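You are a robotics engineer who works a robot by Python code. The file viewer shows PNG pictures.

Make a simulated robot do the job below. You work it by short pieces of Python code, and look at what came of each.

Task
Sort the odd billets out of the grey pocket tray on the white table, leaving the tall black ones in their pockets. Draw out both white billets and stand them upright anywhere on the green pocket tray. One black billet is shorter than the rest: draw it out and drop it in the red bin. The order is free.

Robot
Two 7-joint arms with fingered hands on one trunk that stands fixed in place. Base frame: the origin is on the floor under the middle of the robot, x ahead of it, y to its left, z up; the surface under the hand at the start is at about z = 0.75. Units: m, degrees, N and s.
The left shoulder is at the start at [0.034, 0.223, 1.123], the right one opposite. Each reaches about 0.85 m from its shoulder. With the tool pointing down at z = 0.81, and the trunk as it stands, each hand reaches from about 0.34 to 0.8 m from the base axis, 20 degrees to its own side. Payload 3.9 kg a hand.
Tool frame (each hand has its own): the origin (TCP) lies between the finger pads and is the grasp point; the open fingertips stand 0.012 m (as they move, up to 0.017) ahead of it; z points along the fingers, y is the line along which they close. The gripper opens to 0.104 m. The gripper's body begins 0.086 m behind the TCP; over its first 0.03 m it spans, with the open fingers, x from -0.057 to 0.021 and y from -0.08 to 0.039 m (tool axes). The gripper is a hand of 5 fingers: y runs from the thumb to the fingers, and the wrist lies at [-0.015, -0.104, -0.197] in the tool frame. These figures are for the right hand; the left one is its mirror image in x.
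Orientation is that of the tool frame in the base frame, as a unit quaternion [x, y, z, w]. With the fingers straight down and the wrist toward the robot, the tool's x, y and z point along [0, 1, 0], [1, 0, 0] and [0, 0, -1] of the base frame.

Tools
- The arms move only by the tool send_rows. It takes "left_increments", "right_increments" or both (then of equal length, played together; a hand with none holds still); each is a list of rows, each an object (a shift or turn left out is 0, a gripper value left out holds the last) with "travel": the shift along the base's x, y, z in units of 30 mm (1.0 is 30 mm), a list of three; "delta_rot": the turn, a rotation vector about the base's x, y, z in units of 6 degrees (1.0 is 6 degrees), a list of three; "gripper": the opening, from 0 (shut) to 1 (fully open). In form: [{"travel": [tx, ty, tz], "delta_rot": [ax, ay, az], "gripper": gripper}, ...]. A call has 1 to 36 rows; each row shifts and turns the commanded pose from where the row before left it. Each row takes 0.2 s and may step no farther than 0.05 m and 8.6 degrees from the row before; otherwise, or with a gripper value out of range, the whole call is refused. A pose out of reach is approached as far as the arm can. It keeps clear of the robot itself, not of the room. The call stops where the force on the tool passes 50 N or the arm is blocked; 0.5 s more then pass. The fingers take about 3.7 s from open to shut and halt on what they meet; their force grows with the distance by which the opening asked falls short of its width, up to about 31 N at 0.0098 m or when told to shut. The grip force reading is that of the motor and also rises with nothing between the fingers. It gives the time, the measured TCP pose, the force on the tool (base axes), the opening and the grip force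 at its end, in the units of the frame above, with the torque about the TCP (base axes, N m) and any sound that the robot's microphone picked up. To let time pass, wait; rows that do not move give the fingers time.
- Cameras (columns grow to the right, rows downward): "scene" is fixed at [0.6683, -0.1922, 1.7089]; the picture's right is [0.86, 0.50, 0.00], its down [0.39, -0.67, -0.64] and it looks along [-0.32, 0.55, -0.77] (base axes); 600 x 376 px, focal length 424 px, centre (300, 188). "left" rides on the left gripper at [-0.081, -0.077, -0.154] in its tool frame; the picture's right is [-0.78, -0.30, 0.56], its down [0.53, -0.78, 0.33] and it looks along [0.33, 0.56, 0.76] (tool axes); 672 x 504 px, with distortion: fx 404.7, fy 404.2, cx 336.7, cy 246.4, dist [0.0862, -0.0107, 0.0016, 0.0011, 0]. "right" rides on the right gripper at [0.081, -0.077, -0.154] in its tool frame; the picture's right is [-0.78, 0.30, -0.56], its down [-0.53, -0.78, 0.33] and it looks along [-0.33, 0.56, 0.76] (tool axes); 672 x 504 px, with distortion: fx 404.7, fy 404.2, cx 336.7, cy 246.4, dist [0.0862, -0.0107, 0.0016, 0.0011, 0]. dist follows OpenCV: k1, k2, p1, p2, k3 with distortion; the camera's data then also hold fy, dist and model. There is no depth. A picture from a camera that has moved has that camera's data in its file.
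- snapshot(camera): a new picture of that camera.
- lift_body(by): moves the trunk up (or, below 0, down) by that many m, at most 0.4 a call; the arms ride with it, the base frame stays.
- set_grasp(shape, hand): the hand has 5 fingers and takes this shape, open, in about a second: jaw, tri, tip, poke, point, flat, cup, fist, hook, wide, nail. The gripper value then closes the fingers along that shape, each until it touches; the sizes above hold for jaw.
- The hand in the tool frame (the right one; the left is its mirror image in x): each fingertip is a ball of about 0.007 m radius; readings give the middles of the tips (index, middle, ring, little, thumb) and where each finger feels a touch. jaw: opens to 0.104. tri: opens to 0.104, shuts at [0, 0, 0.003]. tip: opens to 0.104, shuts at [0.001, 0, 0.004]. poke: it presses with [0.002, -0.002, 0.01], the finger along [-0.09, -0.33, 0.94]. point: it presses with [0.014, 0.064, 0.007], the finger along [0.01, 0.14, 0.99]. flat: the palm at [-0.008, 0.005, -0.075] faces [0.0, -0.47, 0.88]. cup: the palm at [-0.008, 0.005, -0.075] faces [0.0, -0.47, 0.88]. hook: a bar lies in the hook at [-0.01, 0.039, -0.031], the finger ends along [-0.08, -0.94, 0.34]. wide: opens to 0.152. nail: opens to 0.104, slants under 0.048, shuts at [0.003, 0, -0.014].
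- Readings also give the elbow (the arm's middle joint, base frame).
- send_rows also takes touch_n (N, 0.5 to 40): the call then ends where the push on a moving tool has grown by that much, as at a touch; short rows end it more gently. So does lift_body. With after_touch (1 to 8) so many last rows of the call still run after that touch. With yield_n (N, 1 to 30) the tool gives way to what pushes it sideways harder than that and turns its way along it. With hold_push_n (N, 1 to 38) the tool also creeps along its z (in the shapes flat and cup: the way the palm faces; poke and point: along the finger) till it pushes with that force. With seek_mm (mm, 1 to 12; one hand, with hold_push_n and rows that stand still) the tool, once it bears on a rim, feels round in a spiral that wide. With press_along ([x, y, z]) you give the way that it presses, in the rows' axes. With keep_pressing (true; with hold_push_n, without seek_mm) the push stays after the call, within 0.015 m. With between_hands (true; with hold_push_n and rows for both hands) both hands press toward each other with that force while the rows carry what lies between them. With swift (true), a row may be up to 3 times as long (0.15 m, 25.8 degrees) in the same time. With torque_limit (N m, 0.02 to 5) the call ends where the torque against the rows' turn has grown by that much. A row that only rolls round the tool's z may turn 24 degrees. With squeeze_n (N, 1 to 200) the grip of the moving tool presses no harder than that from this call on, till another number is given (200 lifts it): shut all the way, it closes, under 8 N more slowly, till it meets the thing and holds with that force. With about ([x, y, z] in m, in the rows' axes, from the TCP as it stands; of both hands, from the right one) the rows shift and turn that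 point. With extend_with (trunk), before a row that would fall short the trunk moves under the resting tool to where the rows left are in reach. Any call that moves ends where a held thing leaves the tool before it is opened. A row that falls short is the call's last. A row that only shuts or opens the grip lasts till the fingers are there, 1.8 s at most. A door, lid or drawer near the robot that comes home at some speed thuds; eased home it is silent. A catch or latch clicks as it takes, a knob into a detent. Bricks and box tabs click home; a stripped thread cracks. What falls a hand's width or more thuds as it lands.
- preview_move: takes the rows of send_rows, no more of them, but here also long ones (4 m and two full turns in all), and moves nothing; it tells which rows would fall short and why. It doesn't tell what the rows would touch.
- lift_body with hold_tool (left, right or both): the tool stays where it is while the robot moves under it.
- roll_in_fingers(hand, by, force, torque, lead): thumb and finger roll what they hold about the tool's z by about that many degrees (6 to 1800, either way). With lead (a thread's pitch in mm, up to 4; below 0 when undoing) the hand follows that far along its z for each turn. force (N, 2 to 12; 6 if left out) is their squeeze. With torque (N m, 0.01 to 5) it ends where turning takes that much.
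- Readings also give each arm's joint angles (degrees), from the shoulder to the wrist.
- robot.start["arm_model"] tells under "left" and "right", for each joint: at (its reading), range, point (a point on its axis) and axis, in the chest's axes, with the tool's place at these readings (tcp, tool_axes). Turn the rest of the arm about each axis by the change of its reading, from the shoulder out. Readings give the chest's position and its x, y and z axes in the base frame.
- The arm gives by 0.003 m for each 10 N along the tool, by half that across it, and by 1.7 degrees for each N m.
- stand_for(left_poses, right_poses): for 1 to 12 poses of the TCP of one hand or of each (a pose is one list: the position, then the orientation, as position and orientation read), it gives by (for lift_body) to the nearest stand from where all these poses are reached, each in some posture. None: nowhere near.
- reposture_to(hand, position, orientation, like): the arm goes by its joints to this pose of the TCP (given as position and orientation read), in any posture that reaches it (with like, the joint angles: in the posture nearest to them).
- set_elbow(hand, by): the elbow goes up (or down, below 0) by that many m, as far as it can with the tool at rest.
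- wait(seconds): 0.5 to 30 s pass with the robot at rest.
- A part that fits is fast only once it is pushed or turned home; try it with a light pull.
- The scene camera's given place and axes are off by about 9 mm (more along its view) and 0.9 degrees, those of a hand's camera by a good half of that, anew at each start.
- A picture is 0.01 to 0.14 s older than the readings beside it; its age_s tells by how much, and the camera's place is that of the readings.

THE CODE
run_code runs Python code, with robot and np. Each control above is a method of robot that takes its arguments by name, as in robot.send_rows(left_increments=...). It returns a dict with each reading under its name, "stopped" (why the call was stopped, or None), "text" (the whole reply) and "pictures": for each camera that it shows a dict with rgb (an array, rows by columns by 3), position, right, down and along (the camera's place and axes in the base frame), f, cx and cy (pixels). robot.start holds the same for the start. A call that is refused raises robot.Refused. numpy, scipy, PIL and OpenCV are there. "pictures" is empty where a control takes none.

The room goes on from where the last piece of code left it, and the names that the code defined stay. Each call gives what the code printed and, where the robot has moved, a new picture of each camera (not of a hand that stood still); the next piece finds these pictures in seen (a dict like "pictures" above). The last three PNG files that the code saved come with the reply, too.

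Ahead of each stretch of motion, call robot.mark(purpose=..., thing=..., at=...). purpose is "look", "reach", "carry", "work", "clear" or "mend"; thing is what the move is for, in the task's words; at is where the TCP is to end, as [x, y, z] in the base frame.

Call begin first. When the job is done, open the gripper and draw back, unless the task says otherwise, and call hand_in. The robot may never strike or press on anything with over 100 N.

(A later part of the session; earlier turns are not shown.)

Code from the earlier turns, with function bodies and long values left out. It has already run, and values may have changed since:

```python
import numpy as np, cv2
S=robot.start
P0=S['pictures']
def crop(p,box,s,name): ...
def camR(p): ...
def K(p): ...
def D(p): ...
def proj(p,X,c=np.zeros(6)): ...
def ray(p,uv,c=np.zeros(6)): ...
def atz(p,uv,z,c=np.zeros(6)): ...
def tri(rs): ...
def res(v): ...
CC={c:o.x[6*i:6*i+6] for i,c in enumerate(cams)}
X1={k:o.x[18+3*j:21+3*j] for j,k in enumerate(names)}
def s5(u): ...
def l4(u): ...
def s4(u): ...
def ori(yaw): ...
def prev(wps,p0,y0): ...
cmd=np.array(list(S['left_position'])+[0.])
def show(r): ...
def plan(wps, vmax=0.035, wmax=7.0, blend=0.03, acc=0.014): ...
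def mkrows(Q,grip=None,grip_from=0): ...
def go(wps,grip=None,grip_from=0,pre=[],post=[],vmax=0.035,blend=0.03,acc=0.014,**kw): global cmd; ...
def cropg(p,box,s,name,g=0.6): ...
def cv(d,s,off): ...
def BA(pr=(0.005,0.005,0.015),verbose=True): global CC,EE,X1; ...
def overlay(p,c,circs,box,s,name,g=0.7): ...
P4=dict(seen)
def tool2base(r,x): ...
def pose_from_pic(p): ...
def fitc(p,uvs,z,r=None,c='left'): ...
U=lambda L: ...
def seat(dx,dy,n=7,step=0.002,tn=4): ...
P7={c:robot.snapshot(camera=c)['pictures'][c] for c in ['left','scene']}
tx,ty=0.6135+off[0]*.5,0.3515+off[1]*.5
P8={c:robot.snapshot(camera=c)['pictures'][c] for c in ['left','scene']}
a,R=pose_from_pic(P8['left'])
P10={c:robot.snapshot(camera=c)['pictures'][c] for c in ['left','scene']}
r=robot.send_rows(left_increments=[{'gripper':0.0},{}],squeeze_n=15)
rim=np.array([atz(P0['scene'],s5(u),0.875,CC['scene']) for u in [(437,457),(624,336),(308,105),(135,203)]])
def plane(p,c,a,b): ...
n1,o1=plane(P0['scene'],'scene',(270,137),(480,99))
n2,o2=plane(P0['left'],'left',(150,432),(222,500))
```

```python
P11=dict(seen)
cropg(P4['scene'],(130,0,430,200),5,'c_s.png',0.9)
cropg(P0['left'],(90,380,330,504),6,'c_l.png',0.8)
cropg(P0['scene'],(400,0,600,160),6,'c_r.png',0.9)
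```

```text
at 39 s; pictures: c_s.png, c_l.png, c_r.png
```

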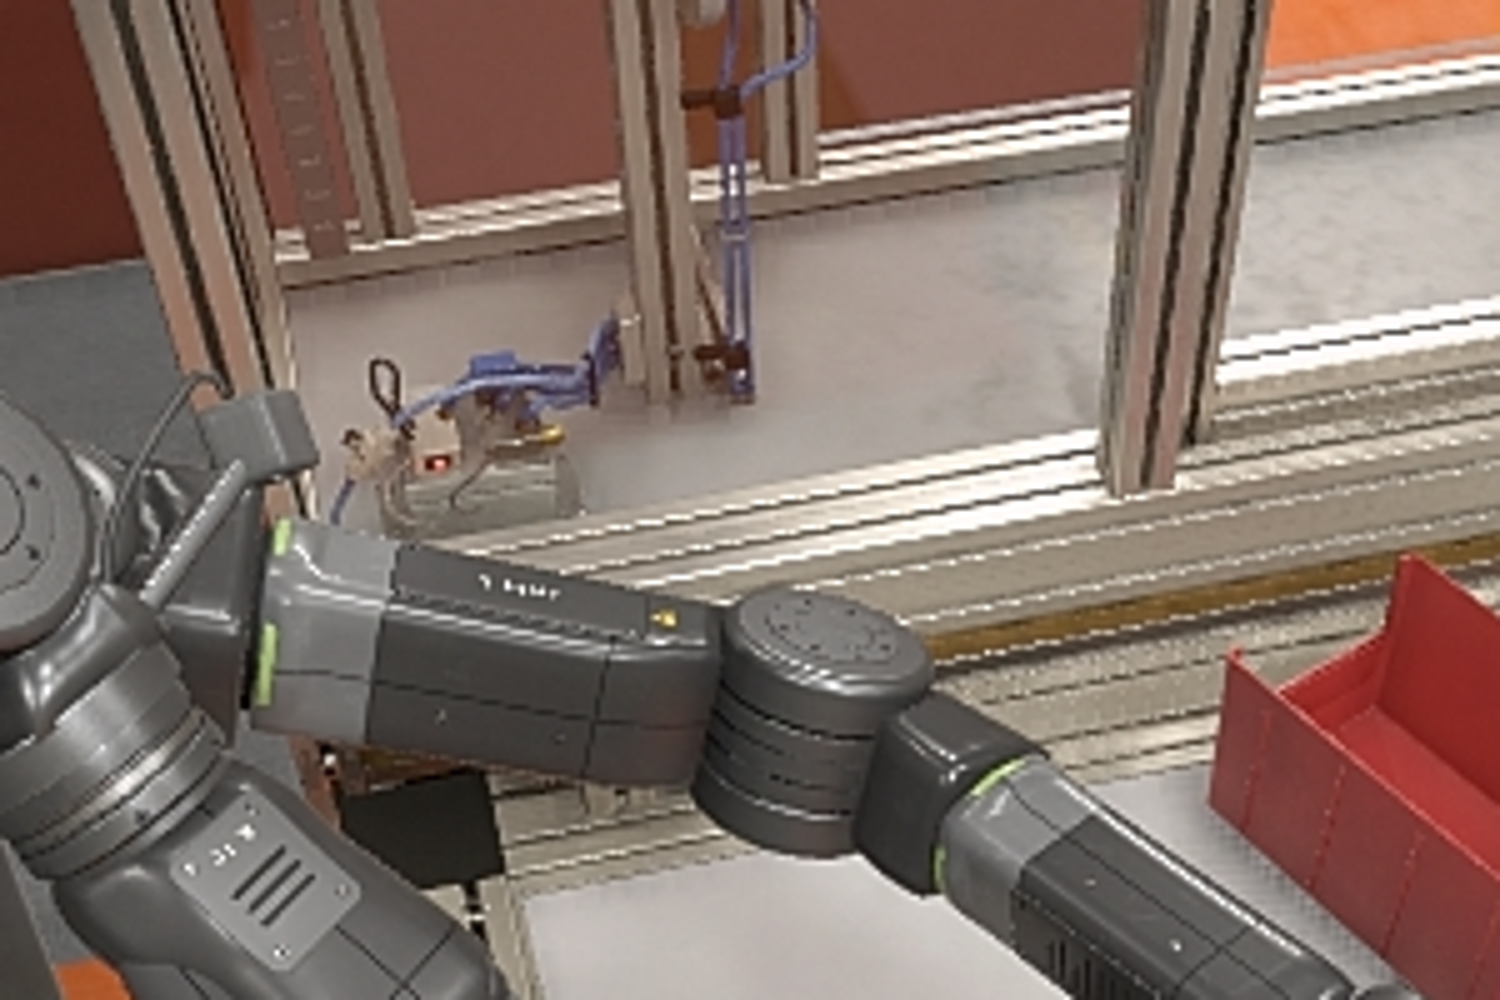

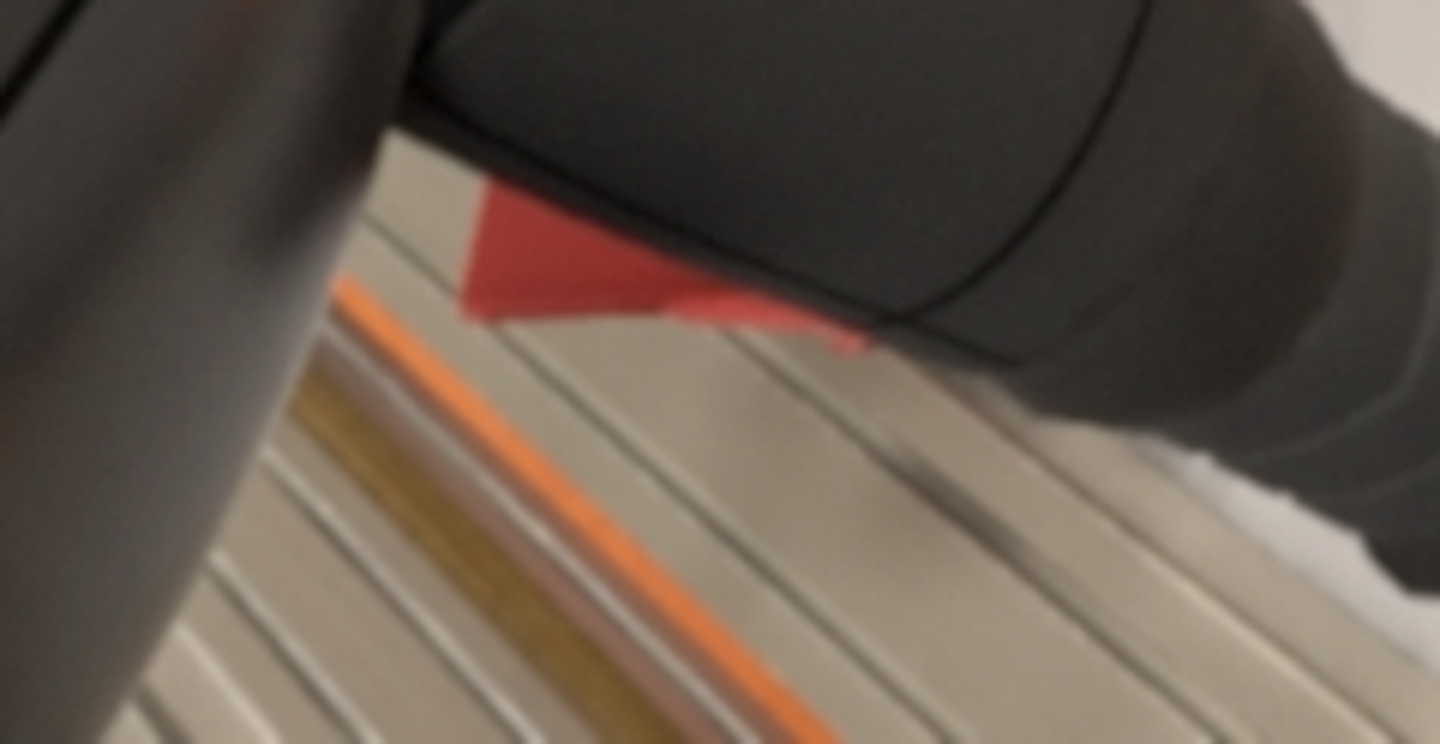

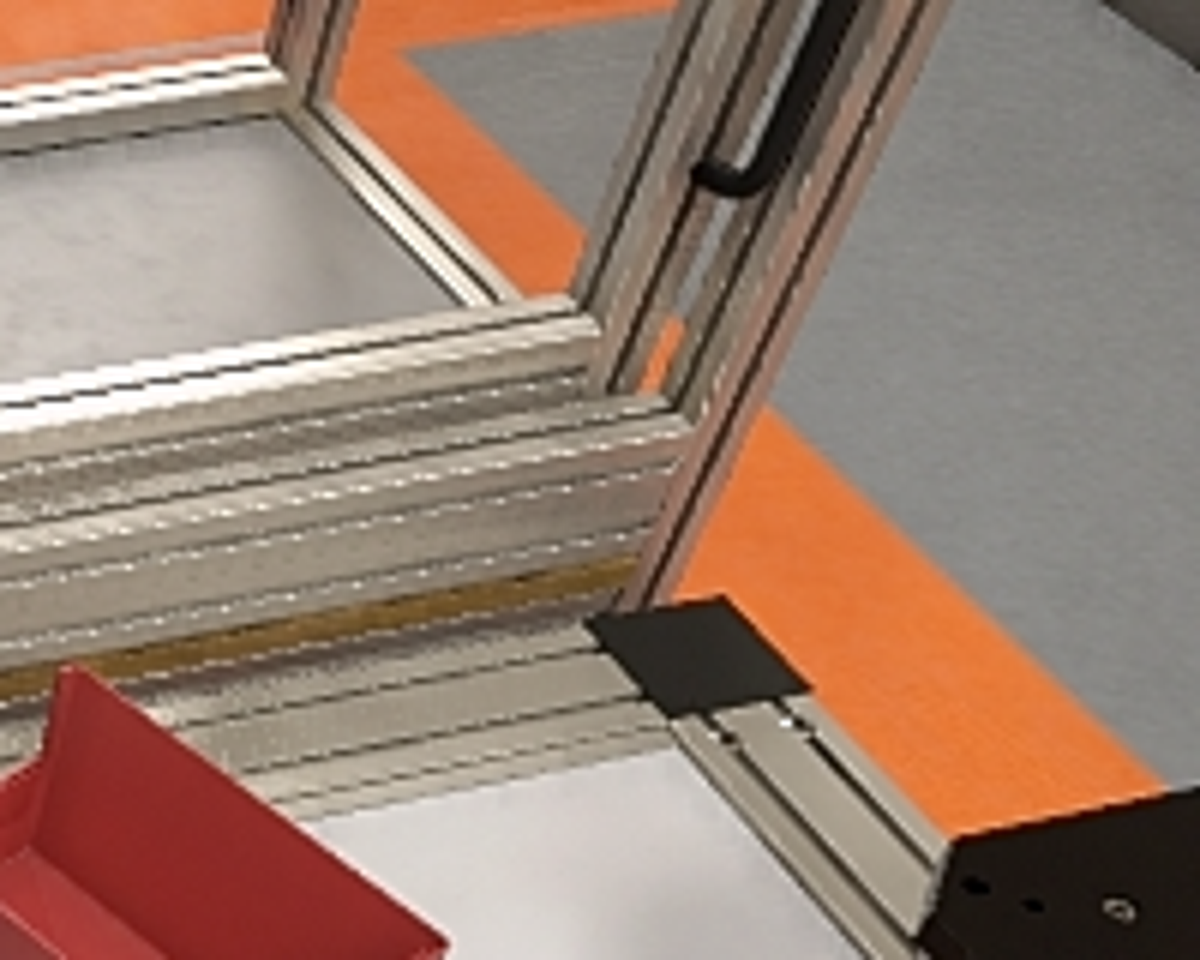

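```python
L6=lambda u:np.array(u)/6+[90,380]-.5
S6=lambda u:np.array(u)/6+[400,0]-.5
for nm_,a,b,c,d in [('strip top',(0,672),(640,555),(285,420),(615,740)),('strip bottom',(0,705),(630,585),(315,365),(690,740)),('table edge',(130,700),(590,617),(340,270),(845,740))]:
    n1,o1=plane(P0['scene'],'scene',S6(a),S6(b));n2,o2=plane(P0['left'],'left',L6(c),L6(d))
    X=np.linalg.solve(np.array([n1,n2,[1,0,0]]),[n1@o1,n2@o2,0.35]);print(nm_,X.round(3),(X[1]-X[0])*.7071)
M=S['arm_model']['left'];pt=np.array(M['point'])
l1=np.linalg.norm(pt[3]-pt[1]);l2=np.linalg.norm(pt[5]-pt[3]);print(l1,l2)
sh=np.array([0.034,0.223,1.123])
def elbow_v(p,yaw):
    w=np.array(p)+ori(yaw).apply([0.015,-0.104,-0.197]);d=np.linalg.norm(w-sh);u=(w-sh)/d
    a=(l1*l1-l2*l2+d*d)/(2*d);h=np.sqrt(max(l1*l1-a*a,0));V=np.array([-.7071,.7071,0])
    return round(d,3),round((sh+a*u)@V+h*np.linalg.norm(V-u*(V@u)),3)
for p,y in [((.515,.318,.805),0),((.515,.318,.92),0),((.52,.42,.95),5),((.53,.52,.96),10),((.53,.62,.96),15),((.525,.71,.96),20),((.56,.42,.95),3),((.58,.52,.96),6),((.57,.62,.96),10),((.55,.695,.96),15),((.55,.695,.85),15),((.55,.695,.85),20)]: print(p,y,elbow_v(p,y))
print(prev([(cmd[0],cmd[1],0.93,0),(0.58,0.50,0.96,8),(0.55,0.695,0.96,20),(0.55,0.695,0.85,20),(0.55,0.695,0.97,20)],cmd[:3],0)['text'])
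```

```text
strip top [0.35  0.883 0.777] 0.3771920404641103
strip bottom [0.35  0.895 0.744] 0.3852711973507674
table edge [0.35  0.825 0.78 ] 0.335622991170916
0.3281632825286827 0.30303879289622315
(0.515, 0.318, 0.805) 0 (np.float64(0.411), np.float64(0.243))
(0.515, 0.318, 0.92) 0 (np.float64(0.393), np.float64(0.246))
(0.52, 0.42, 0.95) 5 (np.float64(0.432), np.float64(0.285))
(0.53, 0.52, 0.96) 10 (np.float64(0.49), np.float64(0.294))
(0.53, 0.62, 0.96) 15 (np.float64(0.55), np.float64(0.286))
(0.525, 0.71, 0.96) 20 (np.float64(0.607), np.float64(0.248))
(0.56, 0.42, 0.95) 3 (np.float64(0.47), np.float64(0.251))
(0.58, 0.52, 0.96) 6 (np.float64(0.535), np.float64(0.246))
(0.57, 0.62, 0.96) 10 (np.float64(0.585), np.float64(0.238))
(0.55, 0.695, 0.96) 15 (np.float64(0.618), np.float64(0.216))
(0.55, 0.695, 0.85) 15 (np.float64(0.622), np.float64(0.206))
(0.55, 0.695, 0.85) 20 (np.float64(0.616), np.float64(0.216))
every row is in reach
left fingertips at the last pose, as now bent (base frame): [[0.573, 0.695, 0.965], [0.566, 0.711, 0.965], [0.534, 0.717, 1.03], [0.529, 0.727, 1.036], [0.525, 0.687, 0.966]]
at 39 s; pictures: scene
```

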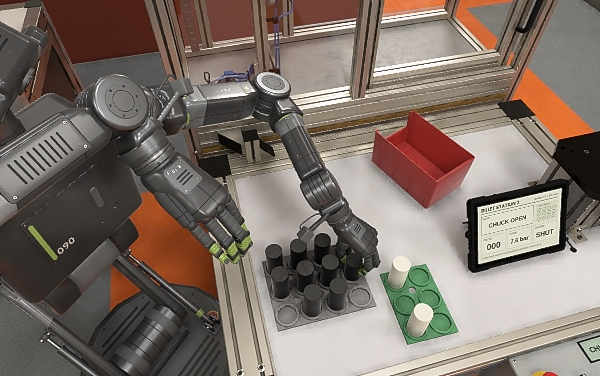

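```python
robot.mark(purpose='carry',thing='short black billet',at=[0.535,0.704,0.842])
wps=[(cmd[0],cmd[1],0.935,0),(0.565,0.50,0.962,8),(0.535,0.704,0.962,20),(0.535,0.704,0.842,20)]
print(len(plan(wps,vmax=0.028,acc=0.006,blend=[0.03,0.1,0.035])))
r=go(wps,vmax=0.028,acc=0.006,blend=[0.03,0.1,0.035])
```

```text
28
stopped None
t 45.6
left_position [0.5353, 0.703, 0.842]
left_orientation [0.574, 0.819, 0.001, 0.001]
left_wrist_force [-0.2, -0.4, -0.6]
left_torque [-0.01, -0.01, -0.01]
left_gripper_width 0.0301
left_finger_force 15.1
left_fingertips [[-0.0078, 0.0206, 0.0042], [0.0078, 0.021, 0.0036], [0.0249, -0.0045, -0.0661], [0.0365, -0.0061, -0.0713], [-0.0005, -0.0269, 0.0021]]
left_joint angles [64.8, 63.2, -47.2, 37.3, 77.9, -52.4, -13.5]
left_elbow [0.1794, 0.5083, 1.0528]
left_touch [[-0.0073, 0.0167, 0.0041], [0.0071, 0.0173, 0.0039], None, None, [0.0003, -0.0221, 0.0033]]
left joints allow a turn about the tool's z of [10.0, -70.0]
at 46 s; pictures: scene, left
```

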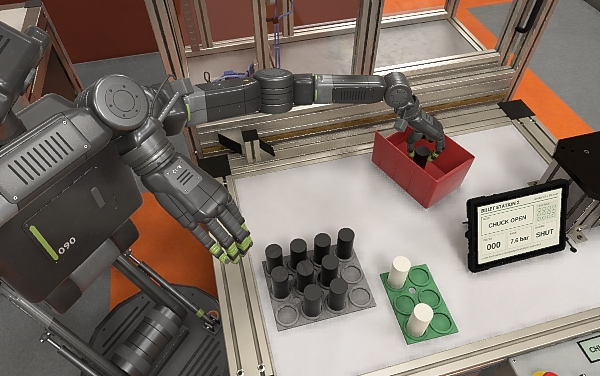

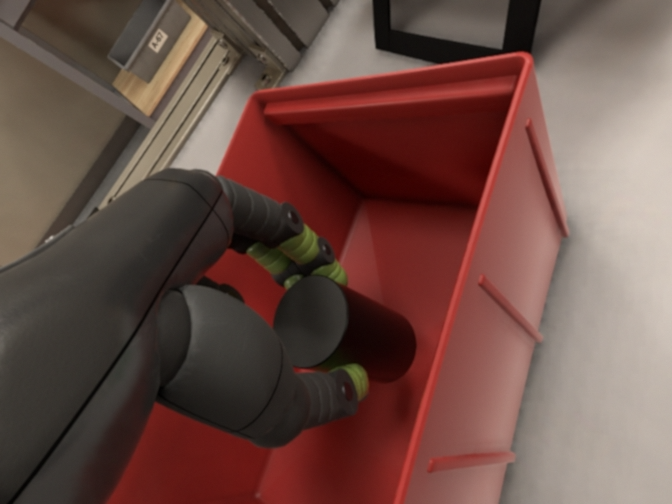

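```python
robot.mark(purpose='clear',thing='short black billet',at=[0.53,0.68,1.02])
r=robot.send_rows(left_increments=[{'gripper':0.56}]);show(r)
assert r['left_gripper_width']>0.05
r=go([(0.535,0.704,0.93,20),(0.53,0.68,1.02,20)],grip=1.0,grip_from=5,vmax=0.028,acc=0.007)
P12={c:robot.snapshot(camera=c)['pictures'][c] for c in ['left','scene','right']}
cropg(P12['scene'],(250,100,490,355),5,'c_s.png',0.8)
cropg(P12['right'],(0,0,300,400),3,'c_r.png',0.8)
```

```text
stopped None
t 47.2
left_position [0.5348, 0.7033, 0.8421]
left_orientation [0.574, 0.819, 0.001, 0.001]
left_wrist_force [0.0, -0.7, -0.8]
left_torque [0.01, -0.01, 0.0]
left_gripper_width 0.0599
left_finger_force 0.0
left_fingertips [[-0.0091, 0.036, 0.0042], [0.0086, 0.0365, 0.0044], [0.0252, -0.0079, -0.056], [0.0368, -0.0078, -0.0617], [0.0003, -0.0381, 0.0026]]
left_joint angles [64.8, 63.2, -47.2, 37.2, 78.0, -52.4, -13.6]
left_elbow [0.1794, 0.5083, 1.0528]
left_mean force [-0.21, 0.07, -0.45]
right_mean force [0.14, -0.04, 0.16]
left joints allow a turn about the tool's z of [10.0, -70.0]
stopped None
t 50.4
left_position [0.5289, 0.6799, 1.0211]
left_orientation [0.574, 0.819, 0.001, 0.001]
left_wrist_force [-0.5, -0.4, -0.5]
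left_torque [0.02, 0.0, 0.01]
left_gripper_width 0.0972
left_finger_force 0.1
left_fingertips [[-0.0081, 0.0556, 0.0038], [0.0089, 0.0592, 0.0043], [0.0251, -0.0068, -0.055], [0.0358, -0.0081, -0.0617], [-0.0001, -0.0584, 0.0031]]
left_joint angles [86.8, 67.5, -50.2, 48.7, 67.8, -74.5, -4.5]
left_elbow [0.1741, 0.5203, 1.1146]
left joints allow a turn about the tool's z of [20.0, -80.0]
at 52 s; pictures: scene, left, c_s.png, c_r.png
```

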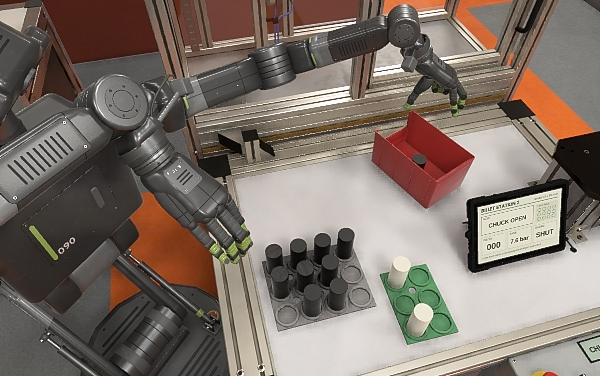

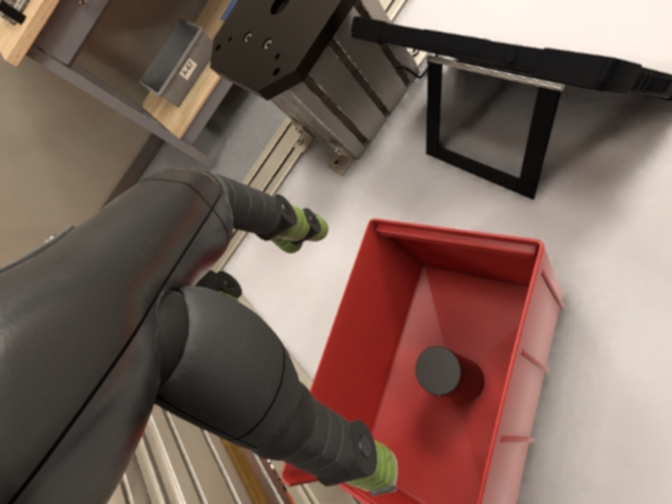

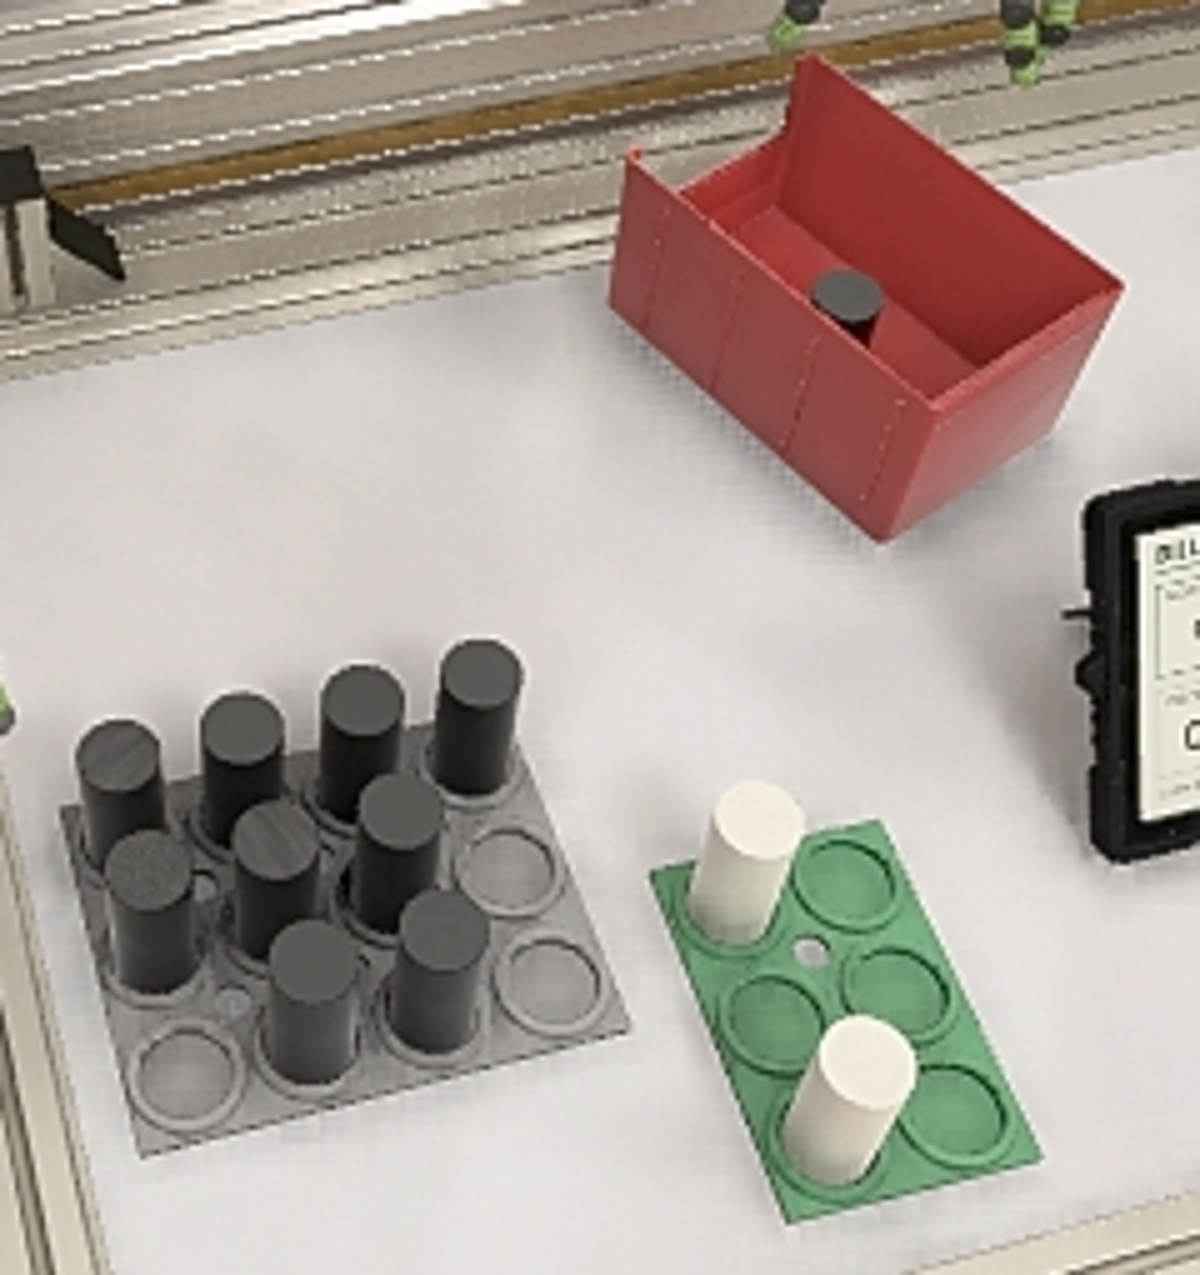

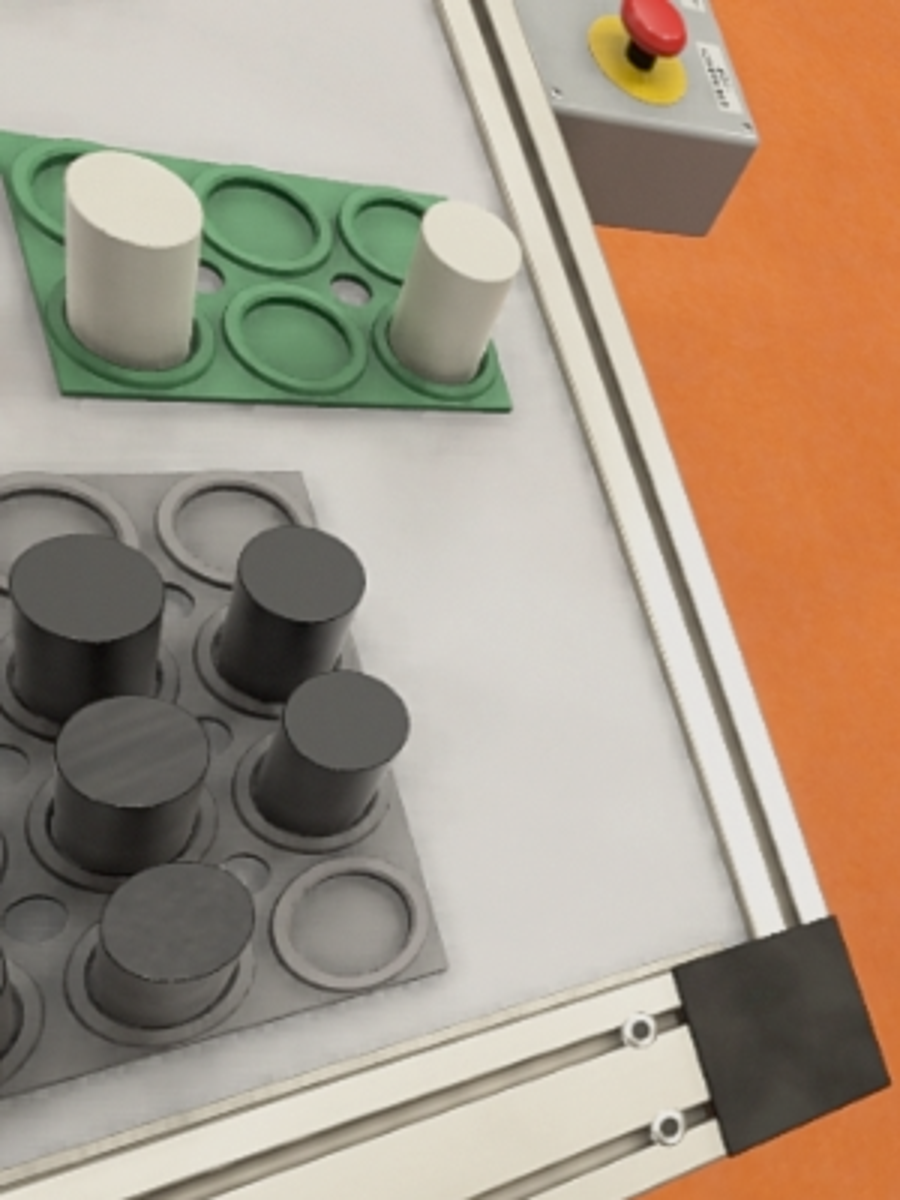

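Request:
hand_in()

```text
Handed in.
```

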